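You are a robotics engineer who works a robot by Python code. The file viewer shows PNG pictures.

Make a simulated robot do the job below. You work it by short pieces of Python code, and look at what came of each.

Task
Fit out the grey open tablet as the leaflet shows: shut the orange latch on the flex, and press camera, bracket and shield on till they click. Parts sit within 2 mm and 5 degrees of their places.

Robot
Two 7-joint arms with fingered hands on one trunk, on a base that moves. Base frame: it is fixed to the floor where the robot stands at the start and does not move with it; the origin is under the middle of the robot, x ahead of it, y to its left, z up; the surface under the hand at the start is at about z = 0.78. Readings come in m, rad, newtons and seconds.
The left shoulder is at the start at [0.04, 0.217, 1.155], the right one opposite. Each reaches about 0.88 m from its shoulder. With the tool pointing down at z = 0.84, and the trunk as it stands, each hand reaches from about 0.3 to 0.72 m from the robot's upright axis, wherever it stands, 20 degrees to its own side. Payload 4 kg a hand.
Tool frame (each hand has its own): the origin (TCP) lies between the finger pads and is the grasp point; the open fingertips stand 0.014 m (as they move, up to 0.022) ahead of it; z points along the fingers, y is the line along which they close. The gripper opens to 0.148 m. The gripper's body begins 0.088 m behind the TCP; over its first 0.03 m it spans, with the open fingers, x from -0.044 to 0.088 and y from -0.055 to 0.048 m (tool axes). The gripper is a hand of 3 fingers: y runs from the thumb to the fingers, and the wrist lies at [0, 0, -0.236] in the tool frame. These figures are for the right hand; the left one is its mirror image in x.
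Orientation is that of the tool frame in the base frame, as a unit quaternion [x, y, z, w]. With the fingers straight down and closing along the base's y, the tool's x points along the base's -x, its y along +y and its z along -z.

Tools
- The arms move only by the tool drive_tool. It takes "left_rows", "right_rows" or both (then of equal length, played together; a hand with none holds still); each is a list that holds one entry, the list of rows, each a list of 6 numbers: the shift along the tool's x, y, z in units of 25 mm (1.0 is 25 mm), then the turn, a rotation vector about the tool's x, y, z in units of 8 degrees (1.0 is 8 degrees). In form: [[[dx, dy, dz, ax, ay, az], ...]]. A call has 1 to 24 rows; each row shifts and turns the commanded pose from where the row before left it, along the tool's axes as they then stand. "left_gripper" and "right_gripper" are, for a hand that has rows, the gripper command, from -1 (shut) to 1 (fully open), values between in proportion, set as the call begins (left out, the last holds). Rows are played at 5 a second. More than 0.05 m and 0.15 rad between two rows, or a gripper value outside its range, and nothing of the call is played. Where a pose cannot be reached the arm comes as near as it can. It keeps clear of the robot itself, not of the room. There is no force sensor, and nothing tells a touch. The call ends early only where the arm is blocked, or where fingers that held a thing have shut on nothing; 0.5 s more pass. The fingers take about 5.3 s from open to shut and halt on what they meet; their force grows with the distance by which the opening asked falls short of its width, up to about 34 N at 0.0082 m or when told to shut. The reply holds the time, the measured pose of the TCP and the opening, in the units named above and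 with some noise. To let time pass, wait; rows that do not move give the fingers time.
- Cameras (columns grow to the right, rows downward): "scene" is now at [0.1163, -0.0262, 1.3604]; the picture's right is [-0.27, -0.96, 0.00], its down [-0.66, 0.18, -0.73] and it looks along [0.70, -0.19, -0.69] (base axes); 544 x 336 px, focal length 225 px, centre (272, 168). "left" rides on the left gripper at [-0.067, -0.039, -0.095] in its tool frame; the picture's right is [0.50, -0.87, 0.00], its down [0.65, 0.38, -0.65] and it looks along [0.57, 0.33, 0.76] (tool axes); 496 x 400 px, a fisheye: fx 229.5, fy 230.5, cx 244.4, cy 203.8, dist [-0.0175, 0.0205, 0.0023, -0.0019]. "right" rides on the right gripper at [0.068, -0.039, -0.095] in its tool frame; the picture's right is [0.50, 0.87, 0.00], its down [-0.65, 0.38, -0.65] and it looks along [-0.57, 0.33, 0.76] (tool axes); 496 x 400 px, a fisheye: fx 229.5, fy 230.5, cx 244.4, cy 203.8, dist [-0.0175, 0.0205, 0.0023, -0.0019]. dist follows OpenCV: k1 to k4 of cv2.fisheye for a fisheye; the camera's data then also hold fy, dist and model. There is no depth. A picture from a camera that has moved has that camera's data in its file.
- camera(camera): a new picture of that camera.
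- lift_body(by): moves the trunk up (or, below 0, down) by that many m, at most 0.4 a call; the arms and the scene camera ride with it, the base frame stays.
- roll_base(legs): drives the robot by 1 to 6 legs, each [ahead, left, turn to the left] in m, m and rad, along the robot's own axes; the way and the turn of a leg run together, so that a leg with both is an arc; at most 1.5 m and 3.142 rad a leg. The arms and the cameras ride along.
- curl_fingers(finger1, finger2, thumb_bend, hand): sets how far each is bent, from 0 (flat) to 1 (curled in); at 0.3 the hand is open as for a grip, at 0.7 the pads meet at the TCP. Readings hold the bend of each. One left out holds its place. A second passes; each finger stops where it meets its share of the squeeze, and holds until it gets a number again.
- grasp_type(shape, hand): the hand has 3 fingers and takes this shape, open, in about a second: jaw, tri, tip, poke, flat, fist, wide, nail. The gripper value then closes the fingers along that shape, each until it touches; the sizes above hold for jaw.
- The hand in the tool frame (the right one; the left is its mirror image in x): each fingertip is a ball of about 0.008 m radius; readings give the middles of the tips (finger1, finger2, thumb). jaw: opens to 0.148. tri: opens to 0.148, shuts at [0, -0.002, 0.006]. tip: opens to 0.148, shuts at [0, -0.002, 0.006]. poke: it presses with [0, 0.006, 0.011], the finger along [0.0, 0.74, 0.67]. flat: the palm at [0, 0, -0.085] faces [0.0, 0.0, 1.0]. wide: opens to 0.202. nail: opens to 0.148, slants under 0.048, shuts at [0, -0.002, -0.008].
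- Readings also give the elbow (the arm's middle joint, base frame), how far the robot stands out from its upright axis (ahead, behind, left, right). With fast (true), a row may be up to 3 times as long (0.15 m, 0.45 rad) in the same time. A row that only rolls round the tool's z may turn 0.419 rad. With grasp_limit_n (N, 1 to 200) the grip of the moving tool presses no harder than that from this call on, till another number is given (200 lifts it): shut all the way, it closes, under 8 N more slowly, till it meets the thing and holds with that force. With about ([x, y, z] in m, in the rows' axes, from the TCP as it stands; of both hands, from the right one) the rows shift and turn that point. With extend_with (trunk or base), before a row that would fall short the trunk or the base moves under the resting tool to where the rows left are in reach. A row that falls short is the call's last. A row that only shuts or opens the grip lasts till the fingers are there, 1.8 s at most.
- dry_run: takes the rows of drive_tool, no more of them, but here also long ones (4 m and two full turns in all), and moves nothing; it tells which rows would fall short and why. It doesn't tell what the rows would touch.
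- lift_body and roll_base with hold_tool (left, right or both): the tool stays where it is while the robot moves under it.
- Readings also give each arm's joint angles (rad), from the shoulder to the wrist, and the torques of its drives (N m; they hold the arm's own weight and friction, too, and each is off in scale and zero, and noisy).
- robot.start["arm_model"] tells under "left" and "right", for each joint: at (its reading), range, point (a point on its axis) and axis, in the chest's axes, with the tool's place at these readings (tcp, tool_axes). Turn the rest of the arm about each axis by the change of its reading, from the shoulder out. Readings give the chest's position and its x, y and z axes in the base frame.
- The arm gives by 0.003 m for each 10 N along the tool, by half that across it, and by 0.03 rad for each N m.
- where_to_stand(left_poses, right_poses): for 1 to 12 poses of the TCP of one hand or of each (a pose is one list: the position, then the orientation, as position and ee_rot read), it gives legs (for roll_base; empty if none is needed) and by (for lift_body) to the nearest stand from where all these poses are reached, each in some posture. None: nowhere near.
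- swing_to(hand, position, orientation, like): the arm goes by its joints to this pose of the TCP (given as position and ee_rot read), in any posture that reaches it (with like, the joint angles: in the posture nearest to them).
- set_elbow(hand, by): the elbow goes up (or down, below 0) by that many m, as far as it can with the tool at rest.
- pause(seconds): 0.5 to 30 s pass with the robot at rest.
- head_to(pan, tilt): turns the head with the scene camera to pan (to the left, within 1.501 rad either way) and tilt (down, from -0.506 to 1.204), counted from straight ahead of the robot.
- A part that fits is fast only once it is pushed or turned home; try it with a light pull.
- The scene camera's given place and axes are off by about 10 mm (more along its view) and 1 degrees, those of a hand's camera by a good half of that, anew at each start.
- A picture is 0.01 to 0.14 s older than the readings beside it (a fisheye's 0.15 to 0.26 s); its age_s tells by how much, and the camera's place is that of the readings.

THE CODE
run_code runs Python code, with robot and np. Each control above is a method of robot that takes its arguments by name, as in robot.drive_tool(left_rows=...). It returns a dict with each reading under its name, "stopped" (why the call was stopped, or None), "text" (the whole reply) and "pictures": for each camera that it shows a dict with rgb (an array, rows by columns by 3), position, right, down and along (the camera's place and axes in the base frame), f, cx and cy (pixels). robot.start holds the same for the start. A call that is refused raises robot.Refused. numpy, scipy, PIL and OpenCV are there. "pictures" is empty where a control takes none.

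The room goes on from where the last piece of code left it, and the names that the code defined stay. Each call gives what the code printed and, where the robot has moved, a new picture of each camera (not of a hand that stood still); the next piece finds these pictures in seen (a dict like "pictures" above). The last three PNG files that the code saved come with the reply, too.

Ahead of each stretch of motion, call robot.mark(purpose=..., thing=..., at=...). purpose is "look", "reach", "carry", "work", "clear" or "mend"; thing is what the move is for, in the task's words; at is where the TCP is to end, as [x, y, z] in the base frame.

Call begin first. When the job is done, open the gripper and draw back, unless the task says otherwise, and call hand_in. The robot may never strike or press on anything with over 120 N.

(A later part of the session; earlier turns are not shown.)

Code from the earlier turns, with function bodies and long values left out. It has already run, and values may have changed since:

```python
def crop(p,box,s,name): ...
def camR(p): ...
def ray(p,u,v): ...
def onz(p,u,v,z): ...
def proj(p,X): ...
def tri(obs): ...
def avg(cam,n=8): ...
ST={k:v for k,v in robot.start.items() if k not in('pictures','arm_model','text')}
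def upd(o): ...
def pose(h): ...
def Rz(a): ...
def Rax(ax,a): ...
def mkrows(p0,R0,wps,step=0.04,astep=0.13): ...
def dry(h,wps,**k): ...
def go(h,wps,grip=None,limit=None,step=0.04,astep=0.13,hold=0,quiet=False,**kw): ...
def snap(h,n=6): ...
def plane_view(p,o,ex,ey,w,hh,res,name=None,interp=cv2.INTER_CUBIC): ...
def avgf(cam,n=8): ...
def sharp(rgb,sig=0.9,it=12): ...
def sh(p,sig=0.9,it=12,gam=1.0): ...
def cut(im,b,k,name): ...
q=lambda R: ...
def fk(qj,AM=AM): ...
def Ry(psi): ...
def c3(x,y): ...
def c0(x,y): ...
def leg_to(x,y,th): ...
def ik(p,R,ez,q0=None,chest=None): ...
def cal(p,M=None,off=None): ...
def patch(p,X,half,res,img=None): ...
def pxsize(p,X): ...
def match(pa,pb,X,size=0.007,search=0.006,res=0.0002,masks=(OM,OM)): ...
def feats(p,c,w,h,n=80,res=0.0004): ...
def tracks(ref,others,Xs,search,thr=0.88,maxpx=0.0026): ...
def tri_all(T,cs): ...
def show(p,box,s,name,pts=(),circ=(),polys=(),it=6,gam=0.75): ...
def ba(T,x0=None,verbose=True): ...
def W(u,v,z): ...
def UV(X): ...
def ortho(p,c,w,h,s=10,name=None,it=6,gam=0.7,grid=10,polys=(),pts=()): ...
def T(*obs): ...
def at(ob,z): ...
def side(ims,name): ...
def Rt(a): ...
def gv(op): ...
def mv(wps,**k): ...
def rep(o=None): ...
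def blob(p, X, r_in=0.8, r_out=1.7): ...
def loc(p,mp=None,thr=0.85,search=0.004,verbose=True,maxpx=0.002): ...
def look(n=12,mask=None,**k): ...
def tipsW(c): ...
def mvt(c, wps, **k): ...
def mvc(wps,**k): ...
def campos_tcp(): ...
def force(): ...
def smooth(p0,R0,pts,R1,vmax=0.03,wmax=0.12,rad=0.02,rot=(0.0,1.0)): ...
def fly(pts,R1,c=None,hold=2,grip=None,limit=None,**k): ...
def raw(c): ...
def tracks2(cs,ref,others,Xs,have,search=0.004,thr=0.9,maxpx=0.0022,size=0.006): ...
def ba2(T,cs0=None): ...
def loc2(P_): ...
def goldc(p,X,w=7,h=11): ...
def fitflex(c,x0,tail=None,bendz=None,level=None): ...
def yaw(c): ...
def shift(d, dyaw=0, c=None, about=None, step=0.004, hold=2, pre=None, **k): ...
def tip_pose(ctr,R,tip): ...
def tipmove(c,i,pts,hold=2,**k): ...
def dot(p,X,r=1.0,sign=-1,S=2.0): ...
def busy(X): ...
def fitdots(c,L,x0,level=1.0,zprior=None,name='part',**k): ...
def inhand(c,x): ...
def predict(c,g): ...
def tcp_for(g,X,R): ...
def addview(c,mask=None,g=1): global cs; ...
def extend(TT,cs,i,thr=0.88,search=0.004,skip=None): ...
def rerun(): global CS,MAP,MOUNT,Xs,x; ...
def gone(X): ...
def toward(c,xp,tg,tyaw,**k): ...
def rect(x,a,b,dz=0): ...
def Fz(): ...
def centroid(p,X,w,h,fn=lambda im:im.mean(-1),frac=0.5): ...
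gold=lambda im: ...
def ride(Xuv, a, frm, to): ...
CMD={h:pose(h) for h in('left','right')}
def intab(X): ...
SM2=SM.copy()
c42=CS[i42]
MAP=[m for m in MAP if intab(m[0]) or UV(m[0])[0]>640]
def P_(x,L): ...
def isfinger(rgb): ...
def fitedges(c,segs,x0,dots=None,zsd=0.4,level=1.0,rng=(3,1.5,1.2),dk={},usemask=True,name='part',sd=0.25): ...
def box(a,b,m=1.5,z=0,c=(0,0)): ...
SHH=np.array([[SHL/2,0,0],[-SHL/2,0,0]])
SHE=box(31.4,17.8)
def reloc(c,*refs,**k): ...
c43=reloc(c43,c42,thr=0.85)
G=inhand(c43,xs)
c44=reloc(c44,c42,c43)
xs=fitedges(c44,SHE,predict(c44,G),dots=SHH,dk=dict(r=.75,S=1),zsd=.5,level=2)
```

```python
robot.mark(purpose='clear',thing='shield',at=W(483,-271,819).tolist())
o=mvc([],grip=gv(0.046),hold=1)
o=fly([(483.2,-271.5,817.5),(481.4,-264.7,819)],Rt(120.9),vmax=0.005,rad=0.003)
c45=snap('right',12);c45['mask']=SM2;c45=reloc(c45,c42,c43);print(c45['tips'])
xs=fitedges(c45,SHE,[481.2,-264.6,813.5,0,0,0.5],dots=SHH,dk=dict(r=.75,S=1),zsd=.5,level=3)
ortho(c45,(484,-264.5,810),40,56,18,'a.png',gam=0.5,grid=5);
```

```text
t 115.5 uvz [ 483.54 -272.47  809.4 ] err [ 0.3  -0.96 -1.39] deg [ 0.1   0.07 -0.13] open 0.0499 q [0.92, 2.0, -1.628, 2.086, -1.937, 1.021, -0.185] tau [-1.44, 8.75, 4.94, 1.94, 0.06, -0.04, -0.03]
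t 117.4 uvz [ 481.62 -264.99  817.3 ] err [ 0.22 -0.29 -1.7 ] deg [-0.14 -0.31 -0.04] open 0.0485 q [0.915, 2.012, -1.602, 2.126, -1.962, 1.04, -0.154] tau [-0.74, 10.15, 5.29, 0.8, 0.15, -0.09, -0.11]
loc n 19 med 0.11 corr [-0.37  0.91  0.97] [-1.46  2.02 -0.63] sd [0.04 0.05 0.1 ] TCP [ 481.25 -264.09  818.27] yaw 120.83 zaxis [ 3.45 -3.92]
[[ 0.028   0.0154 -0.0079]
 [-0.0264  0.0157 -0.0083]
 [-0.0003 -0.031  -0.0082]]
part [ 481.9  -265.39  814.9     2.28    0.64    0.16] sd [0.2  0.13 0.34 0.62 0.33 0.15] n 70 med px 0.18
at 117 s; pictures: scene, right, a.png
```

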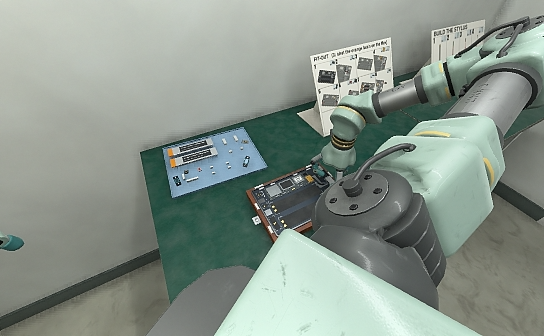

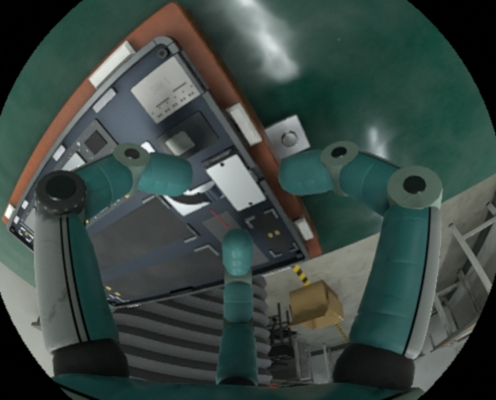

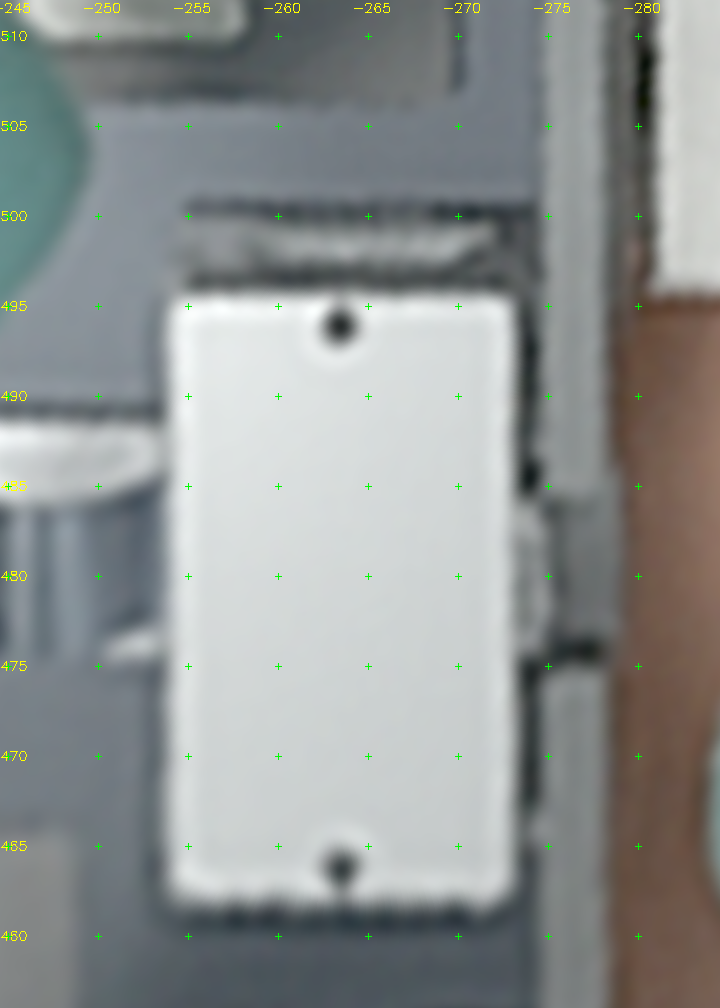

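```python
robot.mark(purpose='work',thing='shield',at=W(481.3,-264.3,812).tolist())
CMD['right']=(c45['tcp'][0].copy(),c45['tcp'][1].copy())
o=mvc([],grip=-1,limit=200,hold=1);TAU0=np.array(ST['right_joint torques'])
o=mvc([(W(481.3,-264.4,802.5),Rt(120.8),0.0016)],hold=2);print(Fz())
c46=snap('right',12);c46['mask']=SM2;c46=reloc(c46,c42,c43);print(c46['tips'])
ortho(c46,(484,-264.5,810),40,56,18,'a.png',gam=0.5,grid=5);
```

```text
t 120.0 uvz [ 481.54 -265.11  817.2 ] err [ 0.29 -1.02 -1.07] deg [0.03 0.04 0.04] open 0.0001 q [0.915, 2.012, -1.604, 2.124, -1.962, 1.04, -0.154] tau [-1.0, 9.43, 5.82, 1.08, 0.04, 0.04, -0.02]
t 122.5 uvz [ 479.97 -263.78  810.3 ] err [-1.33  0.62  7.8 ] deg [-0.14 -0.31  0.06] open 0.0001 q [0.913, 1.993, -1.628, 2.107, -1.967, 1.012, -0.141] tau [-2.99, 4.71, 1.74, -0.51, -0.25, -0.38, -0.08]
[-3.7  1.8 24.3]
loc n 19 med 0.1 corr [ 0.43 -0.63 -0.26] [-1.39  2.37 -0.83] sd [0.03 0.05 0.09] TCP [ 480.4  -264.41  810.04] yaw 120.81 zaxis [ 3.1  -3.86]
[[ 0.0057  0.0028 -0.01  ]
 [-0.0049  0.003  -0.0101]
 [ 0.0001 -0.0064 -0.0092]]
at 123 s; pictures: scene, right, a.png
```

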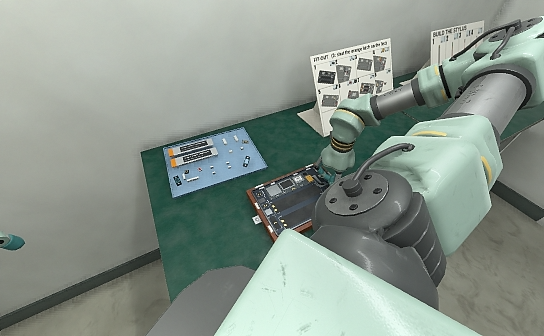

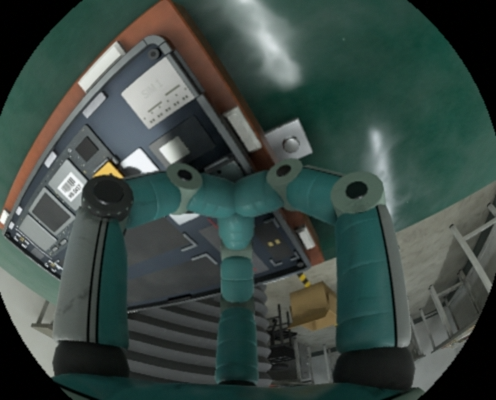

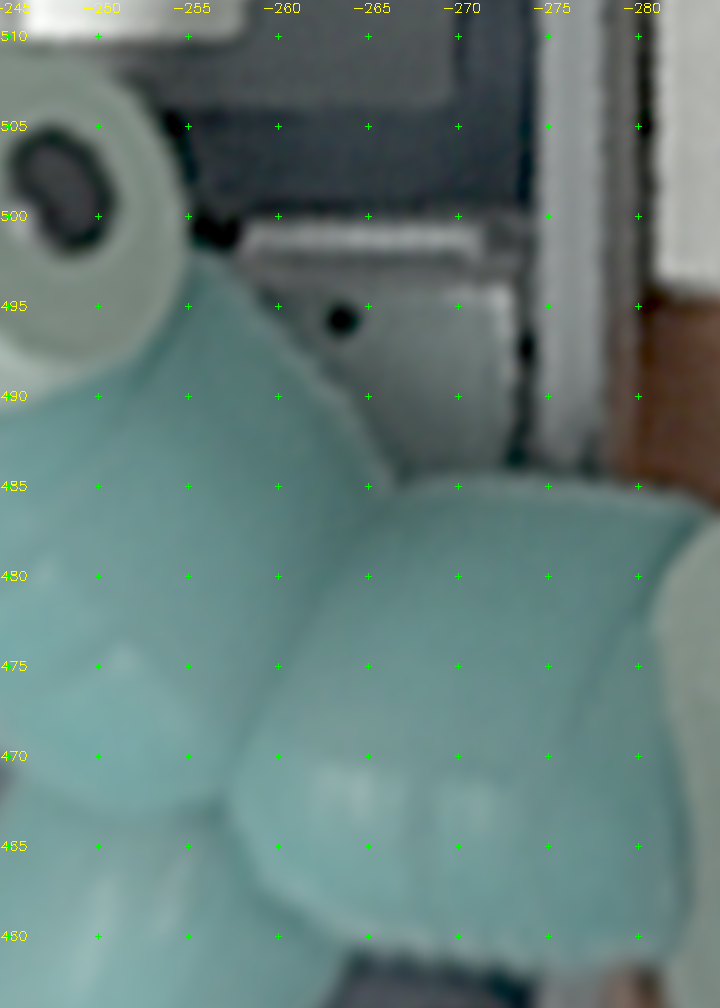

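```python
o=mvc([(W(481.3,-264.4,818.5),Rt(120.8),0.005)])
o=mvc([(W(482.2,-271,818),Rt(120.3),0.001)],grip=gv(0.043),hold=1)
o=mvc([(W(482.2,-271,811.6),Rt(120.3),0.0025)])
o=mvc([],grip=-1,limit=5,hold=2)
def relook(*refs,mask=None,**k):
    p=snap('right',12);p['mask']=mask;return reloc(p,*refs,**k)
c47=relook(c42,c43,mask=SM2);print(c47['tips'],np.linalg.norm(c47['tips'][:,:2],axis=1))
xs=fitedges(c47,SHE,[481.4,-264.8,813.6,0,0,0.2],dots=SHH,dk=dict(r=.75,S=1),zsd=.5,level=3)
o=shift((0,0,2.5),c=c47,step=0.0009)
c48=relook(c47,mask=SM2);print(c48['tips'])
xs=fitedges(c48,SHE,[481.4,-264.8,814,0,0,0.2],dots=SHH,dk=dict(r=.75,S=1),zsd=.5,level=3)
side([ortho(c,(484,-268,810),44,56,15,gam=0.5,grid=5) for c in (c47,c48)],'a.png')
side([show(c,(170,90,320,250),5,None) for c in (c47,c48)],'b.png')
```

```text
t 123.8 uvz [ 481.77 -265.78  818.9 ] err [ 0.47 -1.38  0.4 ] deg [ 0.31 -0.14  0.32] open 0.0001 q [0.909, 2.014, -1.604, 2.117, -1.944, 1.025, -0.166] tau [-0.57, 10.18, 5.84, 0.44, 0.11, -0.1, -0.09]
t 125.4 uvz [ 480.73 -272.18  816.6 ] err [-1.47 -1.18 -1.4 ] deg [ 0.46 -0.09  0.15] open 0.0423 q [0.909, 2.019, -1.609, 2.1, -1.923, 1.019, -0.185] tau [-0.69, 10.13, 5.82, 0.74, 0.1, 0.03, -0.08]
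t 126.5 uvz [ 482.49 -271.24  811.3 ] err [ 0.29 -0.24 -0.3 ] deg [ 0.46 -0.09  0.15] open 0.0423 q [0.909, 2.007, -1.625, 2.091, -1.929, 1.002, -0.175] tau [-1.56, 9.23, 5.19, 0.63, -0.01, -0.04, -0.04]
t 128.7 uvz [ 482.45 -271.56  810.8 ] err [ 0.25 -0.56 -0.8 ] deg [ 0.36 -0.04 -0.01] open 0.0266 q [0.909, 2.007, -1.627, 2.089, -1.929, 1.0, -0.173] tau [-0.6, 9.17, 5.98, 1.26, 0.12, -0.03, -0.03]
loc n 19 med 0.07 corr [-0.   -0.54  0.09] [-0.75  1.17  0.31] sd [0.03 0.06 0.1 ] TCP [ 482.45 -272.09  810.89] yaw 120.31 zaxis [-0.5   5.54]
[[ 0.0097  0.0059 -0.0079]
 [-0.0226  0.0134 -0.0085]
 [ 0.0004 -0.0248 -0.0081]] [0.0114 0.0263 0.0248]
part [ 481.97 -265.26  813.8     0.96    0.39   -0.04] sd [0.27 0.21 0.41 0.62 0.44 0.24] n 40 med px 0.14
t 129.8 uvz [ 482.81 -272.91  813.7 ] err [ 0.36 -0.82  0.31] deg [ 0.15 -0.11 -0.02] open 0.0254 q [0.909, 2.011, -1.618, 2.091, -1.925, 1.007, -0.18] tau [-1.76, 10.02, 5.96, 0.94, 0.06, 0.11, -0.11]
loc n 11 med 0.1 corr [-0.32  0.78 -1.03] [-1.41  1.53  1.16] sd [0.05 0.07 0.12] TCP [ 482.49 -272.13  812.67] yaw 120.36 zaxis [-0.04  6.7 ]
[[ 0.0072  0.0043 -0.0103]
 [-0.0226  0.0134 -0.0085]
 [ 0.0004 -0.0248 -0.0081]]
part [ 480.87 -265.09  814.35    6.9     0.95    1.24] sd [0.28 0.21 0.41 0.78 0.46 0.22] n 33 med px 0.09
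at 130 s; pictures: scene, right, a.png, b.png
```

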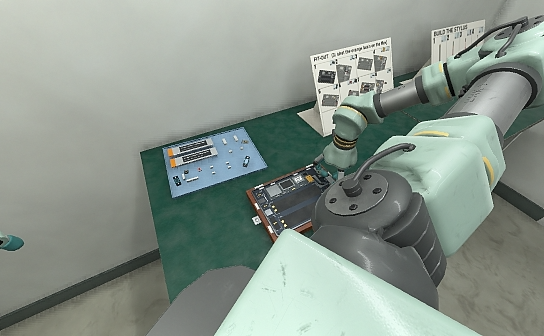

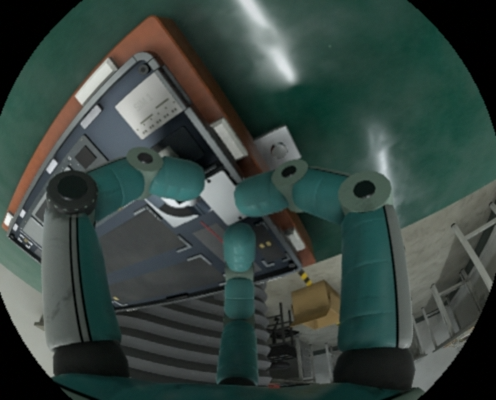

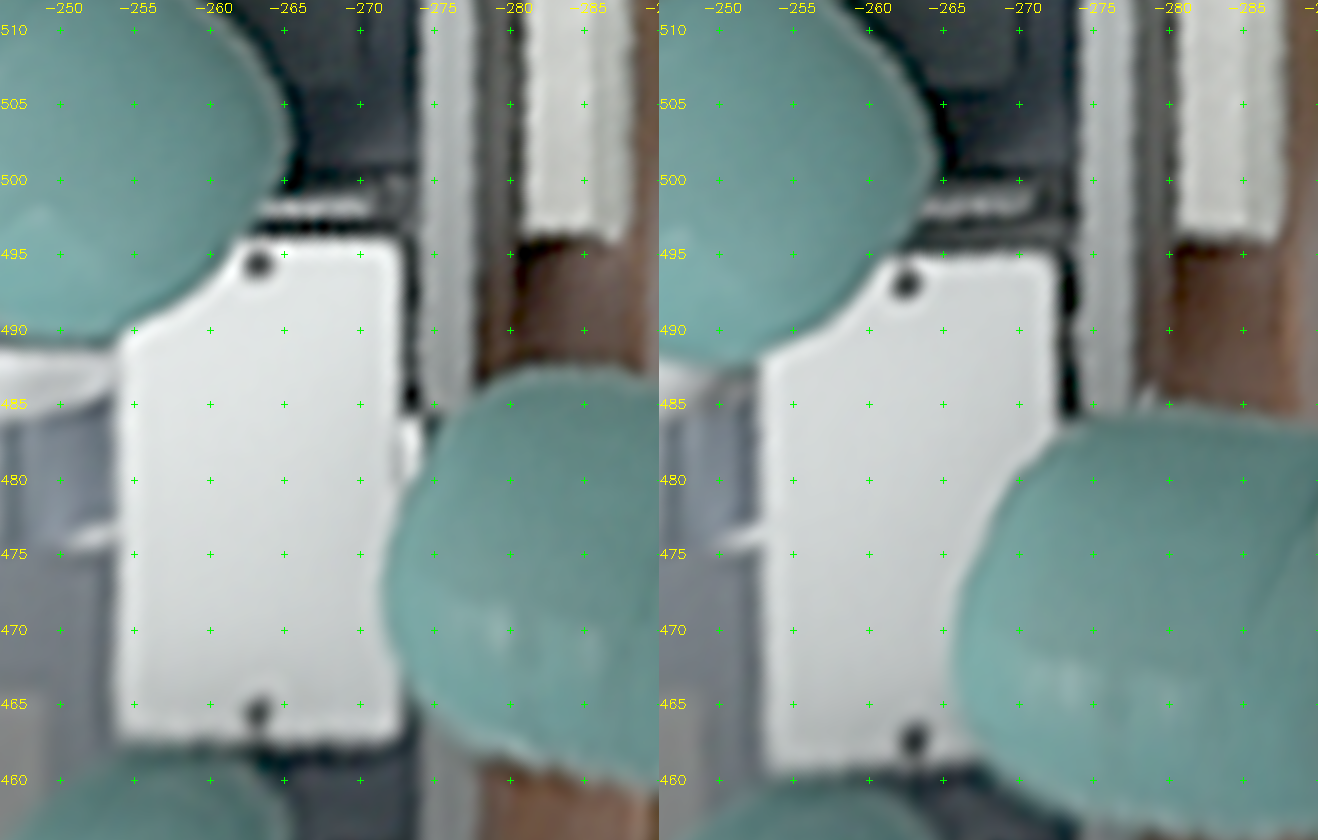

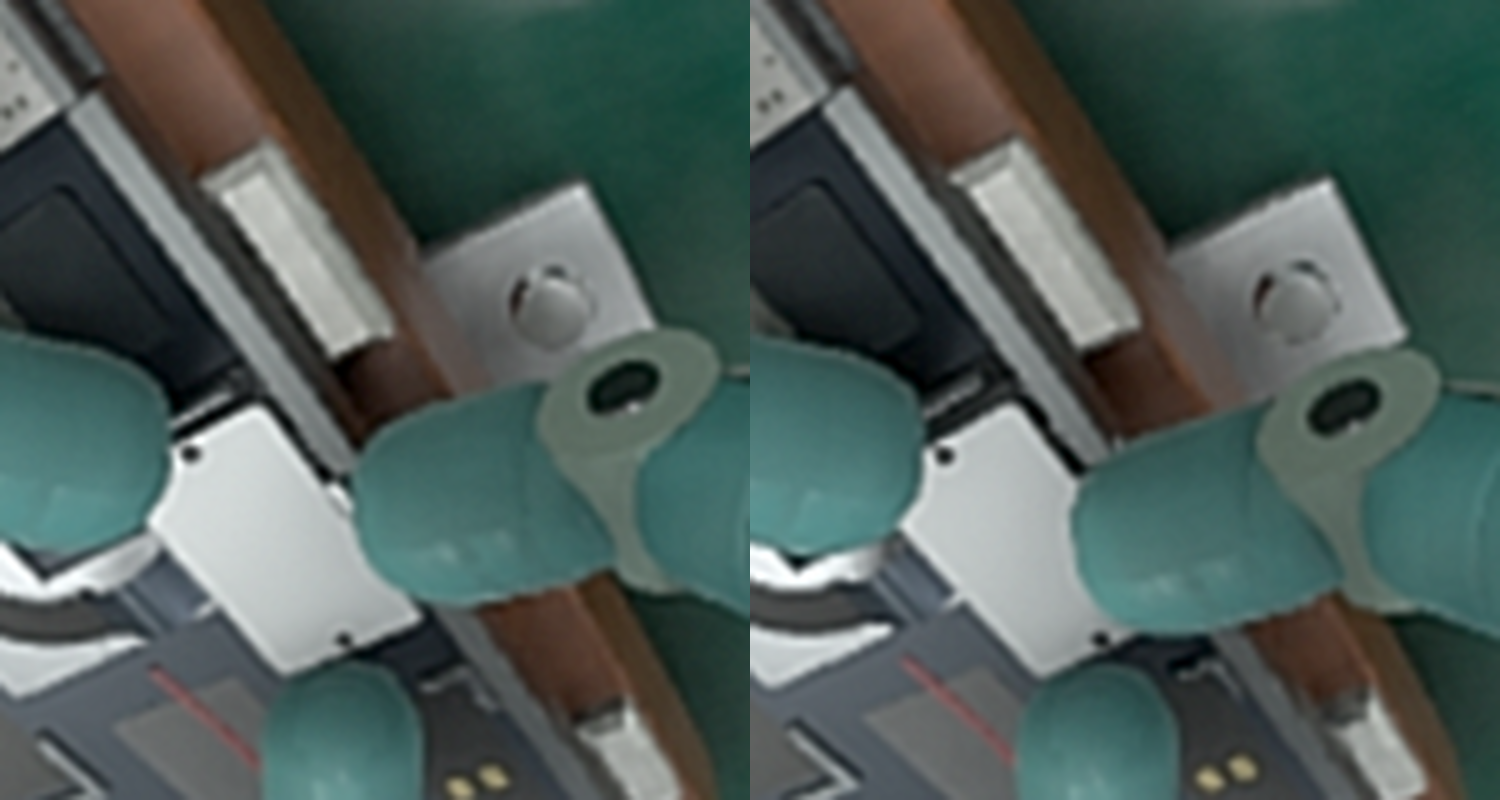

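```python
robot.mark(purpose='work',thing='shield',at=W(482.5,-272,811).tolist())
o=shift((0,0,10),c=c48,step=0.0025)
c49=relook(c42,c43,mask=SM2);print(c49['tips'])
xs=fitedges(c49,SHE,[481.4,-265,UV(c49['tcp'][0])[2]+2.3,5,0,1],dots=SHH,dk=dict(r=.75,S=1.5),zsd=.5,level=4)
show(c49,(170,110,300,250),8,'a.png',polys=[[W(*X) for X in P_(xs,[[15.7,8.9,0],[15.7,-8.9,0],[-15.7,-8.9,0],[-15.7,8.9,0]])]],gam=0.55);
```

```text
t 131.2 uvz [ 481.22 -272.6   823.9 ] err [-1.27 -0.47  1.23] deg [ 0.08 -0.09 -0.07] open 0.0251 q [0.937, 2.028, -1.611, 2.1, -1.923, 1.049, -0.206] tau [-0.7, 9.74, 6.02, 0.82, 0.08, 0.13, -0.11]
loc n 20 med 0.13 corr [ 0.92  0.72 -1.53] [-1.08  1.16  0.37] sd [0.05 0.05 0.11] TCP [ 482.14 -271.88  822.37] yaw 120.31 zaxis [0.33 7.03]
[[ 0.0078  0.0045 -0.0103]
 [-0.0226  0.0134 -0.0085]
 [ 0.0004 -0.0248 -0.0081]]
part [ 480.68 -265.01  824.39    3.64    0.15    1.29] sd [0.29 0.22 0.43 0.71 0.47 0.25] n 35 med px 0.08
at 131 s; pictures: scene, right, a.png
```

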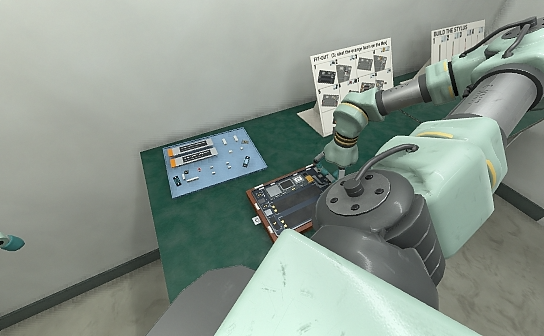

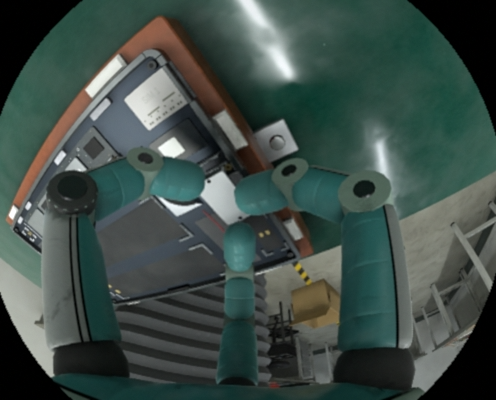

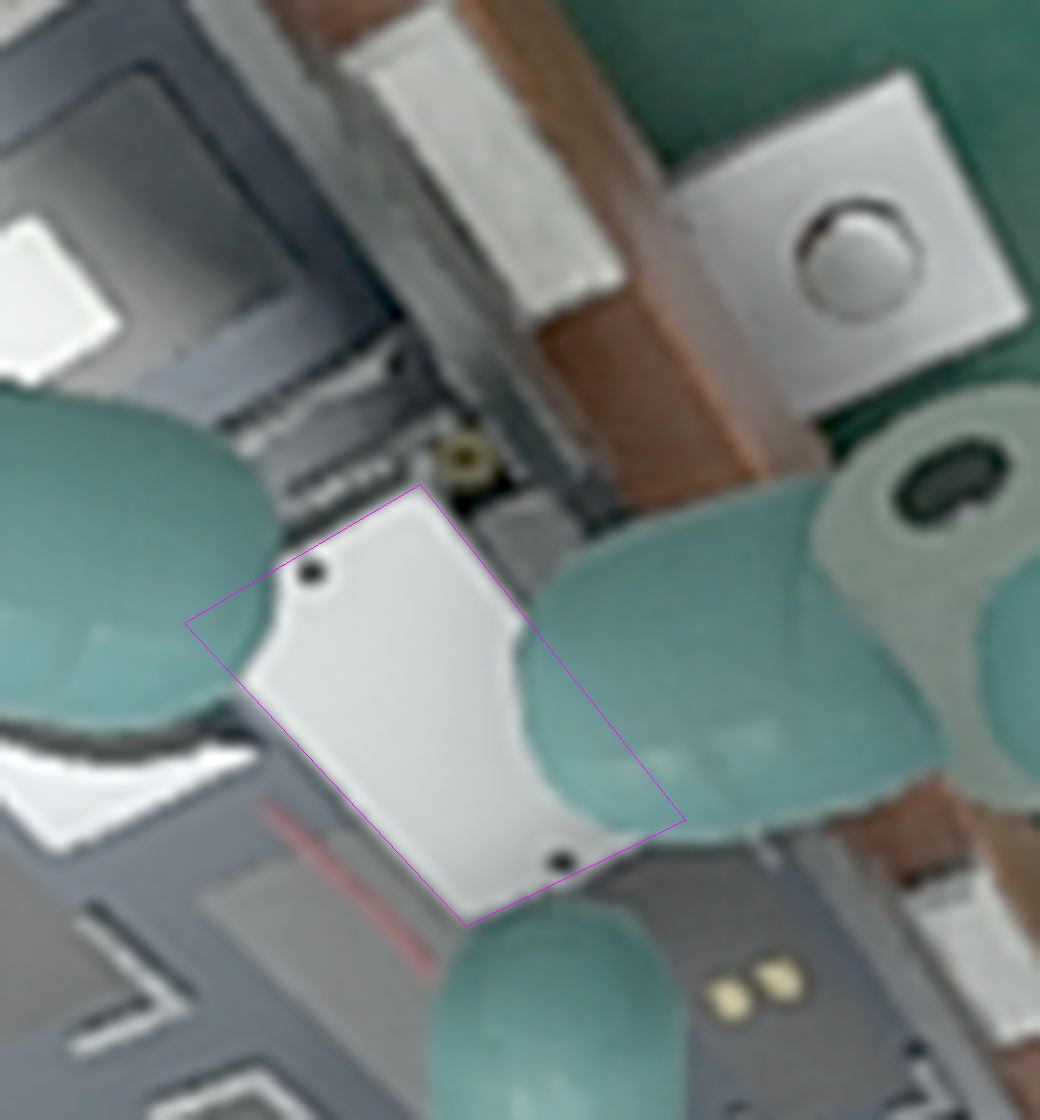

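```python
G=inhand(c49,xs)
o=toward(c49,xs,(481.3,-264.8,816.5),-0.1,step=0.003)
c50=relook(c42,c43,mask=SM2)
xs=fitedges(c50,SHE,predict(c50,G),dots=SHH,dk=dict(r=.75,S=1.2),zsd=.3,level=2)
d=np.array([481.3,-264.8])-xs[:2];print(d)
if np.linalg.norm(d)<1:
    o=shift((d[0],d[1],812.9-xs[2]),-0.1-xs[5],c=c50,about=xs[:3],step=0.0012)
    c51=relook(c42,c43,mask=SM2);print(c51['tips'])
    xs=fitedges(c51,SHE,predict(c51,G),dots=SHH,dk=dict(r=.75,S=1.2),zsd=.5,level=3)
    side([ortho(c,(484,-268,810),44,56,15,gam=0.5,grid=5) for c in (c47,c51)],'a.png')
```

```text
t 132.5 uvz [ 482.16 -271.1   816.5 ] err [-0.44  0.6   2.02] deg [ 0.01 -0.17  0.12] open 0.0251 q [0.941, 2.014, -1.63, 2.096, -1.941, 1.031, -0.162] tau [-1.93, 8.72, 5.53, 0.71, 0.15, 0.12, -0.1]
loc n 19 med 0.1 corr [ 1.07 -0.43 -0.8 ] [-1.22  0.35 -1.58] sd [0.04 0.06 0.11] TCP [ 483.23 -271.53  815.7 ] yaw 118.96 zaxis [3.06 6.02]
part [ 481.9  -264.62  817.67    4.4     0.18   -0.01] sd [0.18 0.15 0.28 0.58 0.36 0.2 ] n 33 med px 0.1
[-0.6011 -0.1787]
t 133.9 uvz [ 481.78 -271.78  810.9 ] err [-0.84 -0.08 -0.03] deg [-0.03  0.03  0.18] open 0.0251 q [0.939, 2.005, -1.644, 2.091, -1.944, 1.016, -0.154] tau [-1.51, 8.41, 5.44, 1.04, 0.17, -0.02, -0.11]
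loc n 19 med 0.07 corr [0.43 0.4  0.02] [-1.3   1.38  1.22] sd [0.04 0.05 0.1 ] TCP [ 482.2  -271.38  810.92] yaw 119.12 zaxis [1.16 4.13]
[[ 0.0078  0.0045 -0.0103]
 [-0.0224  0.0137 -0.0093]
 [ 0.0004 -0.0248 -0.0081]]
part [ 480.78 -263.74  813.02   -1.51    1.8     0.58] sd [0.28 0.23 0.42 0.59 0.46 0.26] n 34 med px 0.12
at 134 s; pictures: scene, right, a.png
```

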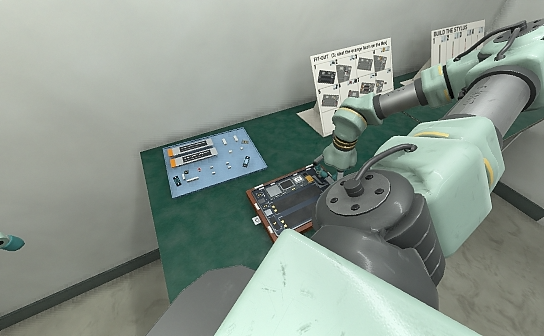

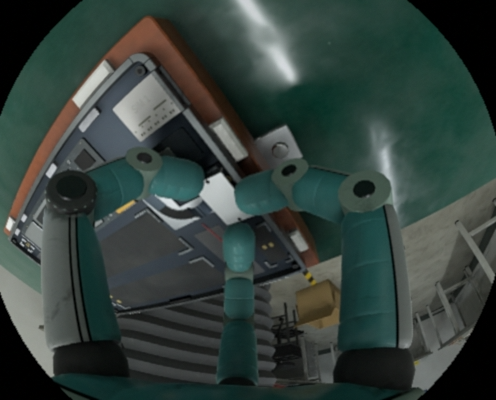

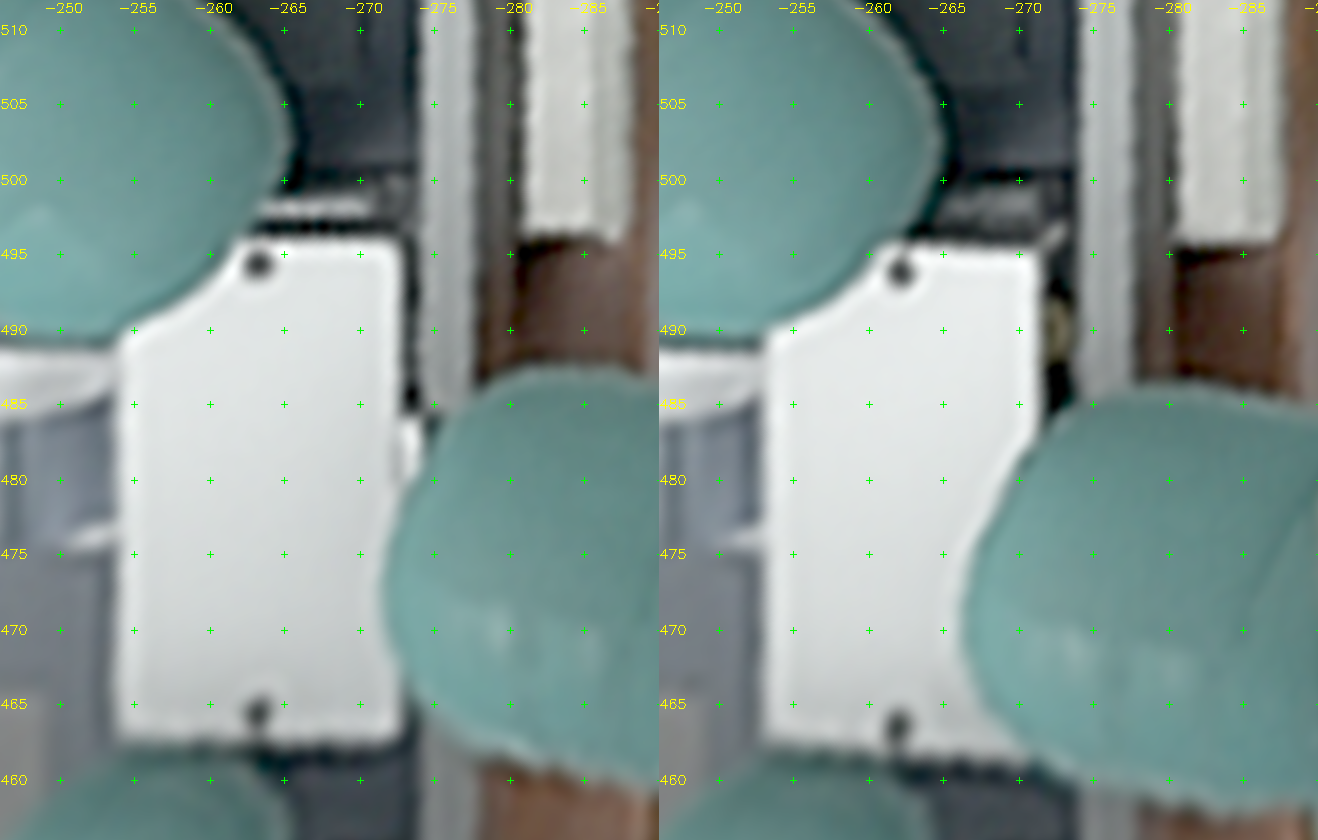

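```python
o=mvc([],grip=gv(0.044),hold=1)
o=mvc([(W(481.4,-272,818.5),Rt(120),0.003)],hold=2)
c52=relook(c42,c43,mask=SM2);print(c52['tips'])
xs=fitedges(c52,SHE,[481.2,-264.6,813.5,0,0,0.5],dots=SHH,dk=dict(r=.75,S=1.2),zsd=.5,level=3)
for c in (c45,c47,c51,c52):
    hh=[at(dot(c,X,r=.75,S=1.5),813.6) for X in SHH+[481.3,-264.5,813.6]];print(hh,np.linalg.norm(hh[0]-hh[1]))
side([ortho(c,(484,-268,810),44,56,15,gam=0.5,grid=5) for c in (c45,c52)],'a.png')
```

```text
t 135.0 uvz [ 481.82 -271.47  810.5 ] err [-0.8   0.24 -0.43] deg [-0.03  0.03  0.34] open 0.0468 q [0.939, 2.005, -1.646, 2.091, -1.946, 1.016, -0.152] tau [-1.49, 9.72, 5.67, 0.91, 0.0, 0.08, -0.06]
t 136.1 uvz [ 479.43 -271.72  816.9 ] err [-1.97  0.28 -1.6 ] deg [ 0.05  0.1  -0.12] open 0.043 q [0.929, 2.018, -1.62, 2.1, -1.939, 1.038, -0.18] tau [-1.58, 9.89, 6.04, 1.13, 0.12, -0.01, -0.14]
loc n 20 med 0.06 corr [ 1.83 -0.1  -0.21] [-1.73  2.1  -0.34] sd [0.04 0.05 0.1 ] TCP [ 481.26 -271.81  816.69] yaw 119.86 zaxis [-3.91 -0.9 ]
[[ 0.0259  0.0152 -0.0088]
 [-0.0264  0.015  -0.0083]
 [ 0.     -0.0298 -0.0084]]
part [ 481.52 -264.61  814.08    3.09    0.78    0.57] sd [0.23 0.19 0.39 0.59 0.37 0.19] n 66 med px 0.18
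[array([ 495.49, -264.8 ,  813.6 ]), array([ 466.56, -264.85,  813.6 ])] 28.93004320771057
[array([ 496.14, -265.15,  813.6 ]), array([ 467.56, -265.1 ,  813.6 ])] 28.580043736845454
[array([ 495.54, -264.1 ,  813.6 ]), array([ 466.66, -263.9 ,  813.6 ])] 28.880692512472752
[array([ 495.54, -264.25,  813.6 ]), array([ 466.81, -264.4 ,  813.6 ])] 28.730391574080592
at 136 s; pictures: scene, right, a.png
```

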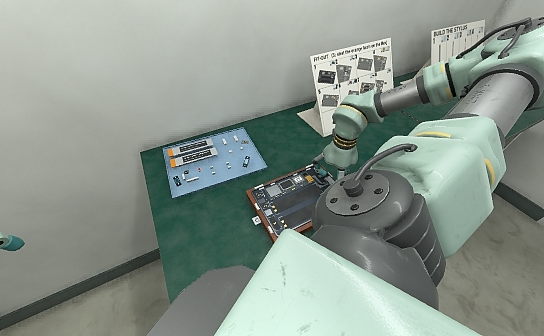

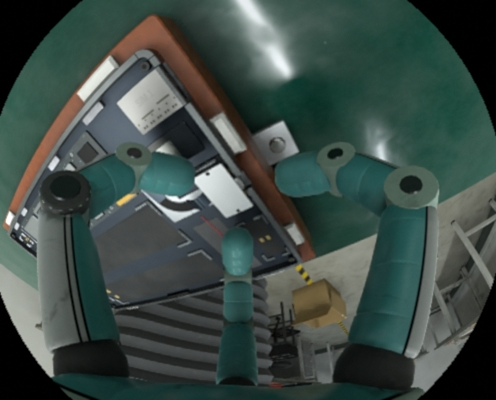

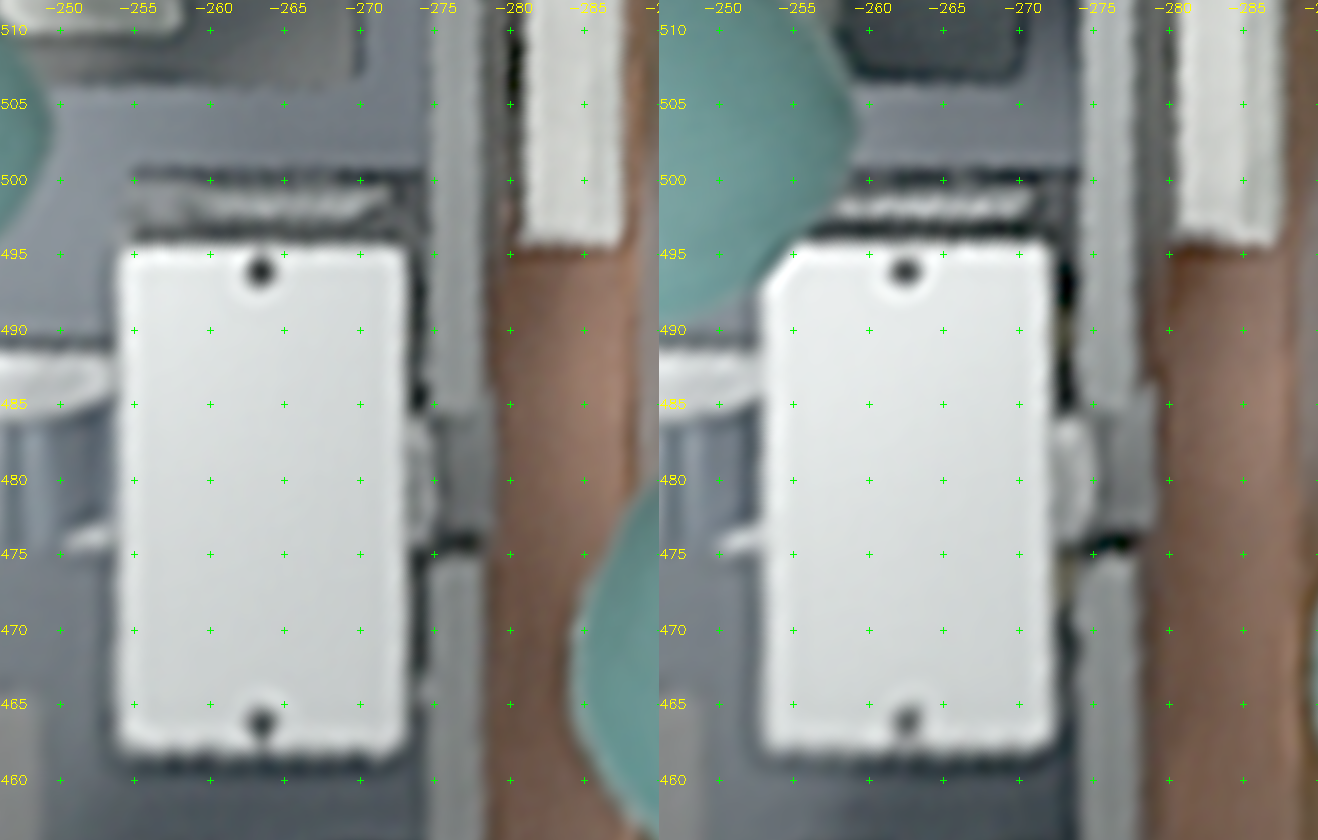

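```python
CMD['right']=(c52['tcp'][0].copy(),c52['tcp'][1].copy())
o=mvc([],grip=gv(0.0125),limit=200,hold=1);TAU0=np.array(ST['right_joint torques']);print(o['right_fingertips'])
o=mvc([(W(481.4,-271.8,806),Rt(120),0.0016)],hold=2);print(Fz())
c53=relook(c42,c43,mask=SM2);print(c53['tips'],[UV(t) for t in tipsW(c53)])
show(c53,(160,120,320,260),7,'a.png',gam=0.55);
```

```text
t 137.7 uvz [ 479.56 -271.89  816.9 ] err [-1.7  -0.08  0.21] deg [ 0.1  -0.12  0.34] open 0.0121 q [0.929, 2.018, -1.62, 2.1, -1.939, 1.038, -0.18] tau [-1.13, 9.37, 5.99, 0.63, 0.06, 0.05, -0.05]
[[0.009, 0.0052, -0.0104], [-0.0092, 0.0056, -0.0102], [0.0005, -0.0131, -0.0103]]
t 140.0 uvz [ 479.9  -271.53  811.1 ] err [-1.5   0.27  5.1 ] deg [ 0.1  -0.05 -0.12] open 0.0125 q [0.93, 2.005, -1.641, 2.087, -1.939, 1.014, -0.171] tau [-2.28, 8.15, 3.47, 0.49, -0.1, 0.02, -0.05]
[1.1 0.9 8.3]
loc n 20 med 0.06 corr [ 1.39 -0.01  0.08] [-1.07  1.52  1.98] sd [0.04 0.05 0.1 ] TCP [ 481.29 -271.54  811.18] yaw 119.99 zaxis [-0.69  0.74]
[[ 0.0126  0.0071 -0.0096]
 [-0.0121  0.007  -0.008 ]
 [-0.0004 -0.0141 -0.0081]] [array([ 481.44, -286.01,  820.77]), array([ 469.18, -264.56,  819.2 ]), array([ 493.31, -264.15,  819.28])]
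at 140 s; pictures: scene, right, a.png
```

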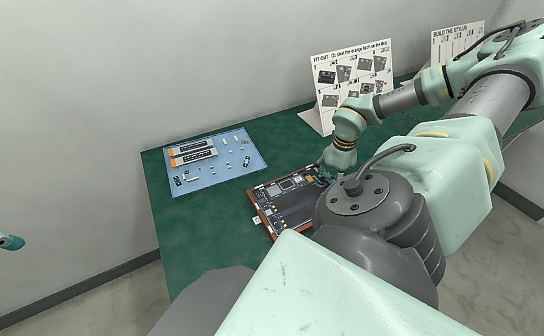

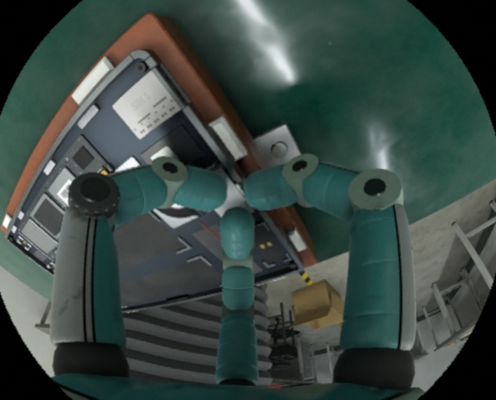

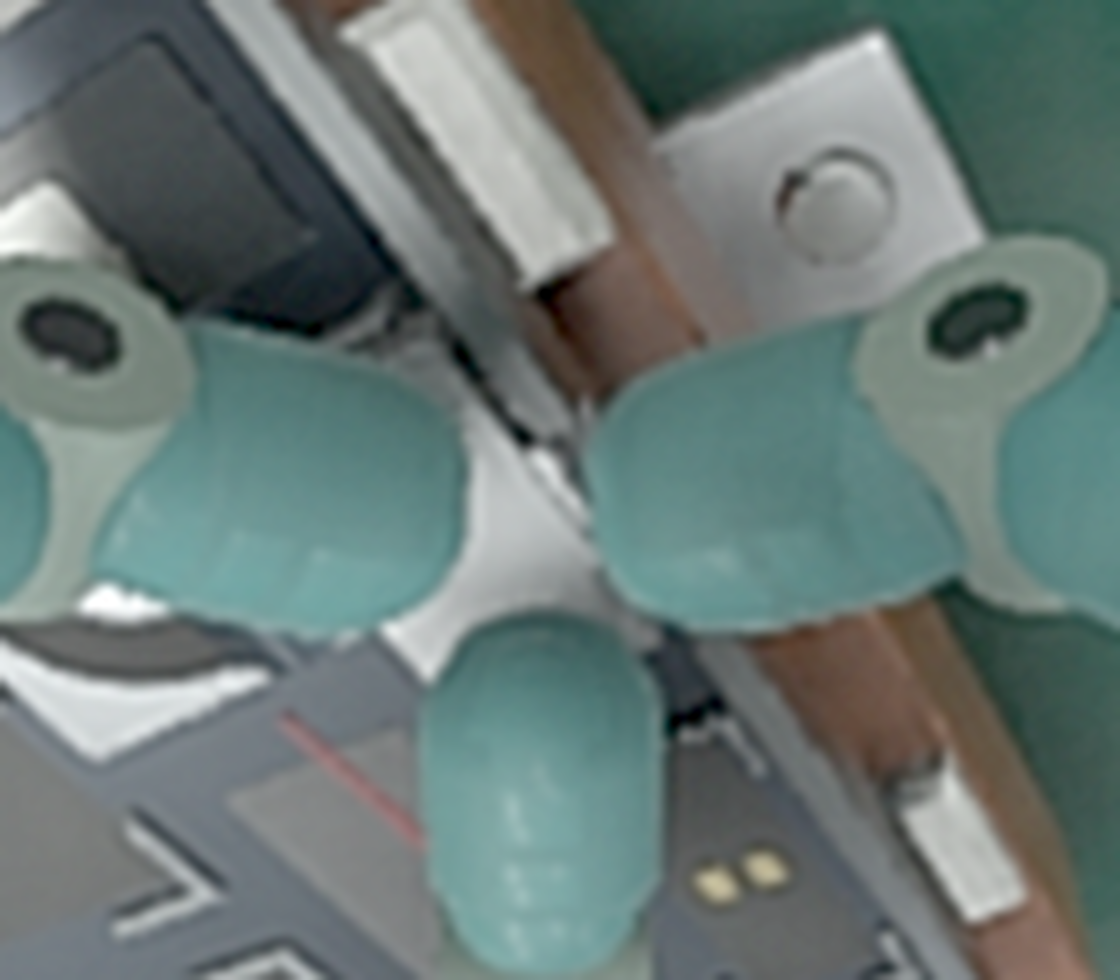

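```python
o=mvc([(W(481.4,-271.8,801.2),Rt(120),0.0012)],hold=3);print(Fz(),o['right_fingertips'])
c54=relook(c42,c43,mask=SM2)
o=mvc([(W(481.4,-271.8,817.5),Rt(120),0.005)])
o=mvc([],grip=gv(0.043),hold=2)
c55=relook(c42,c43,mask=SM2)
for c in (c52,c55):
    hh=[at(dot(c,X,r=.75,S=1.5),813.6) for X in SHH+[481.3,-264.5,813.6]];print(hh,np.linalg.norm(hh[0]-hh[1]))
side([ortho(c,(484,-268,810),34,56,15,gam=0.5,grid=5) for c in (c52,c54,c55)],'a.png')
```

```text
t 141.8 uvz [ 479.84 -271.23  810.6 ] err [-1.56  0.57  9.4 ] deg [ 0.31 -0.14 -0.12] open 0.0135 q [0.93, 2.004, -1.644, 2.084, -1.939, 1.007, -0.168] tau [-3.09, 5.5, 1.23, 0.75, -0.11, -0.15, -0.11]
[ 0.7 -0.  19.1] [[0.0126, 0.0071, -0.0096], [-0.012, 0.0068, -0.0081], [-0.0006, -0.014, -0.0095]]
loc n 20 med 0.09 corr [ 1.13 -0.14  0.13] [-1.69  0.84 -0.14] sd [0.04 0.05 0.1 ] TCP [ 480.97 -271.38  810.73] yaw 119.87 zaxis [1.67 3.76]
t 143.2 uvz [ 480.99 -271.93  818.1 ] err [-0.41 -0.13  0.6 ] deg [ 0.  -0.   0.2] open 0.0122 q [0.92, 2.019, -1.613, 2.101, -1.934, 1.035, -0.18] tau [-1.62, 9.97, 5.97, 0.72, -0.04, 0.14, -0.04]
t 144.2 uvz [ 480.8  -271.97  818.2 ] err [-0.6  -0.17  0.7 ] deg [0.1  0.21 0.04] open 0.0465 q [0.92, 2.021, -1.611, 2.103, -1.934, 1.035, -0.178] tau [-1.1, 9.68, 5.6, 0.39, 0.05, 0.01, -0.06]
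loc n 20 med 0.06 corr [-0.15  0.39  0.46] [-0.64  0.15 -0.83] sd [0.04 0.05 0.1 ] TCP [ 480.65 -271.58  818.66] yaw 119.99 zaxis [-3.78  1.03]
[array([ 495.54, -264.25,  813.6 ]), array([ 466.81, -264.4 ,  813.6 ])] 28.730391574080592
[array([ 496.04, -265.1 ,  813.6 ]), array([ 467.51, -265.  ,  813.6 ])] 28.53017525358023
at 144 s; pictures: scene, right, a.png
```

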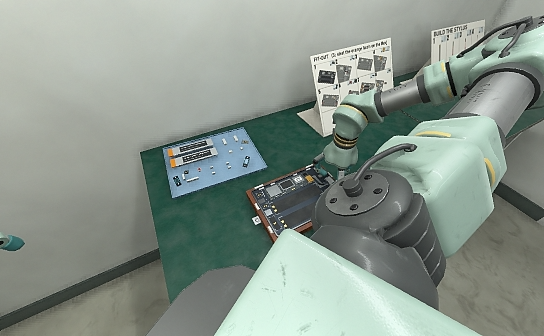

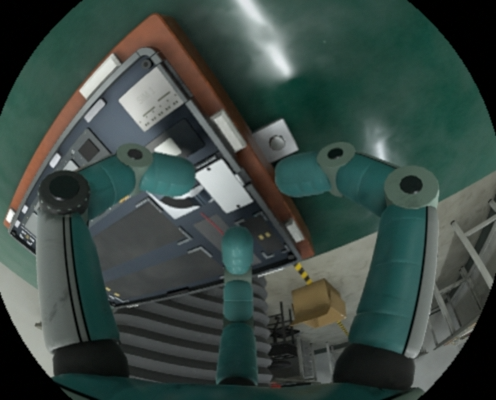

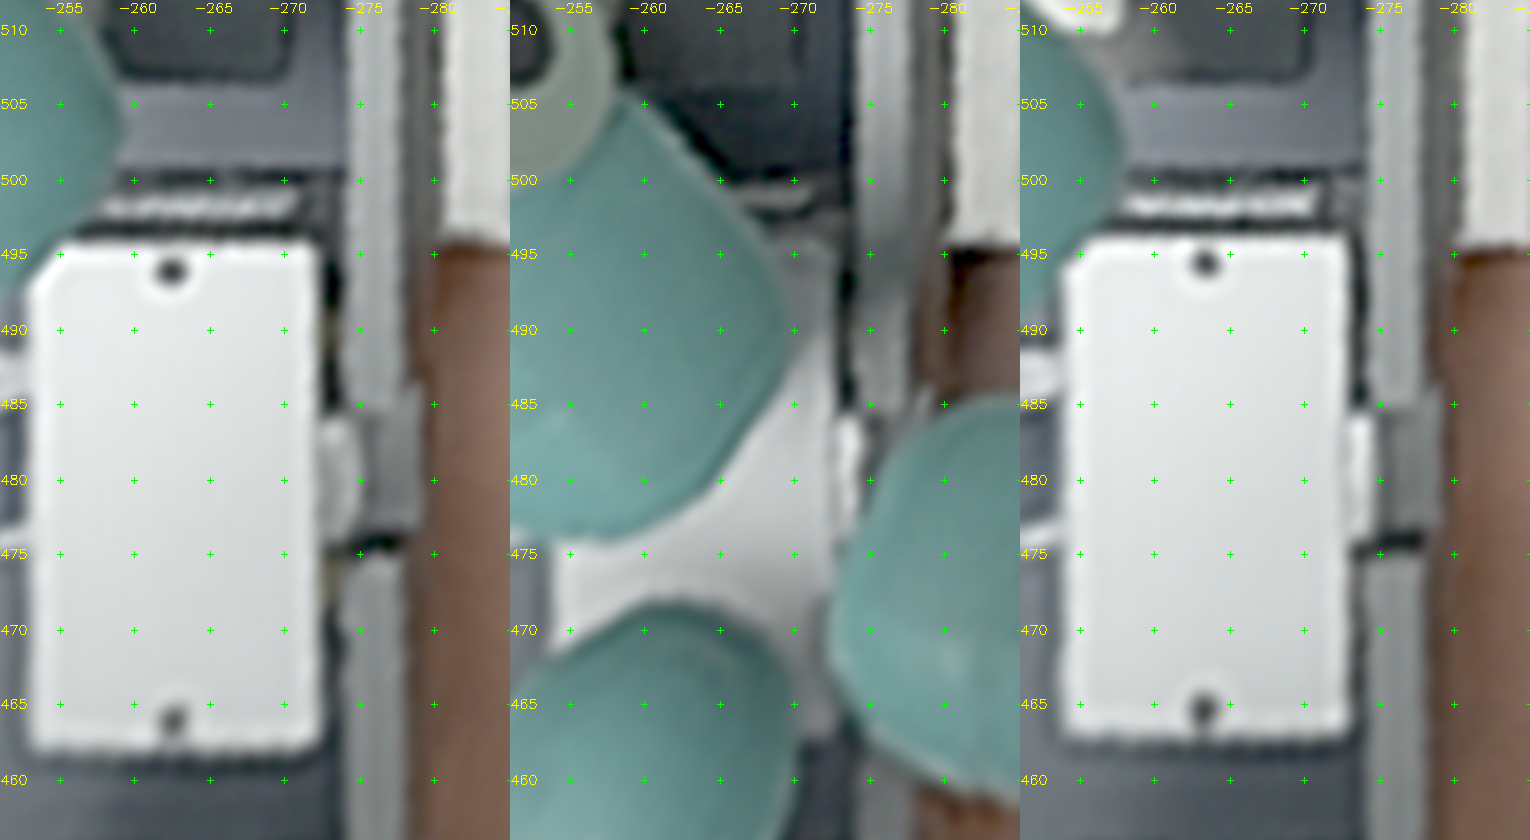

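```python
o=fly([(481.6,-277.3,816.5),(481.6,-277.3,810.7)],Rt(120),c=c55,vmax=0.005,rad=0.003,hold=0)
o=mvc([],grip=-1,limit=2,hold=2)
c56=relook(c42,c43,mask=SM2);print(c56['tips'],np.linalg.norm(c56['tips'][:,:2],axis=1))
def holes(c):
    hh=[at(dot(c,X,r=.75,S=1.5),813.6) for X in SHH+[481.5,-264.8,813.6]];print(hh,np.linalg.norm(hh[0]-hh[1]))
holes(c56)
side([ortho(c,(484,-268,810),44,56,15,gam=0.5,grid=5) for c in (c55,c56)],'a.png')
```

```text
t 145.6 uvz [ 481.57 -278.23  810.1 ] err [-0.03 -0.93 -0.6 ] deg [-0.14 -0.31  0.04] open 0.0465 q [0.92, 2.011, -1.641, 2.082, -1.939, 1.0, -0.175] tau [-1.18, 8.85, 5.37, 1.13, -0.05, -0.04, -0.02]
t 148.1 uvz [ 481.97 -277.65  810.3 ] err [ 0.37 -0.35 -0.4 ] deg [-0.14 -0.31  0.04] open 0.0227 q [0.922, 2.011, -1.639, 2.082, -1.939, 1.0, -0.175] tau [-1.82, 10.19, 4.94, 0.78, 0.05, 0.38, -0.1]
loc n 16 med 0.04 corr [0.42 0.8  0.59] [-0.42  0.57  0.35] sd [0.05 0.06 0.12] TCP [ 482.39 -276.85  810.89] yaw 120.06 zaxis [ 4.89 -2.92]
[[ 0.0047  0.0028 -0.0109]
 [-0.0227  0.0138 -0.0072]
 [ 0.0002 -0.0248 -0.0079]] [0.0055 0.0266 0.0248]
[array([ 495.49, -266.3 ,  813.6 ]), array([ 467.36, -265.2 ,  813.6 ])] 28.151499071985487
at 148 s; pictures: scene, right, a.png
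```

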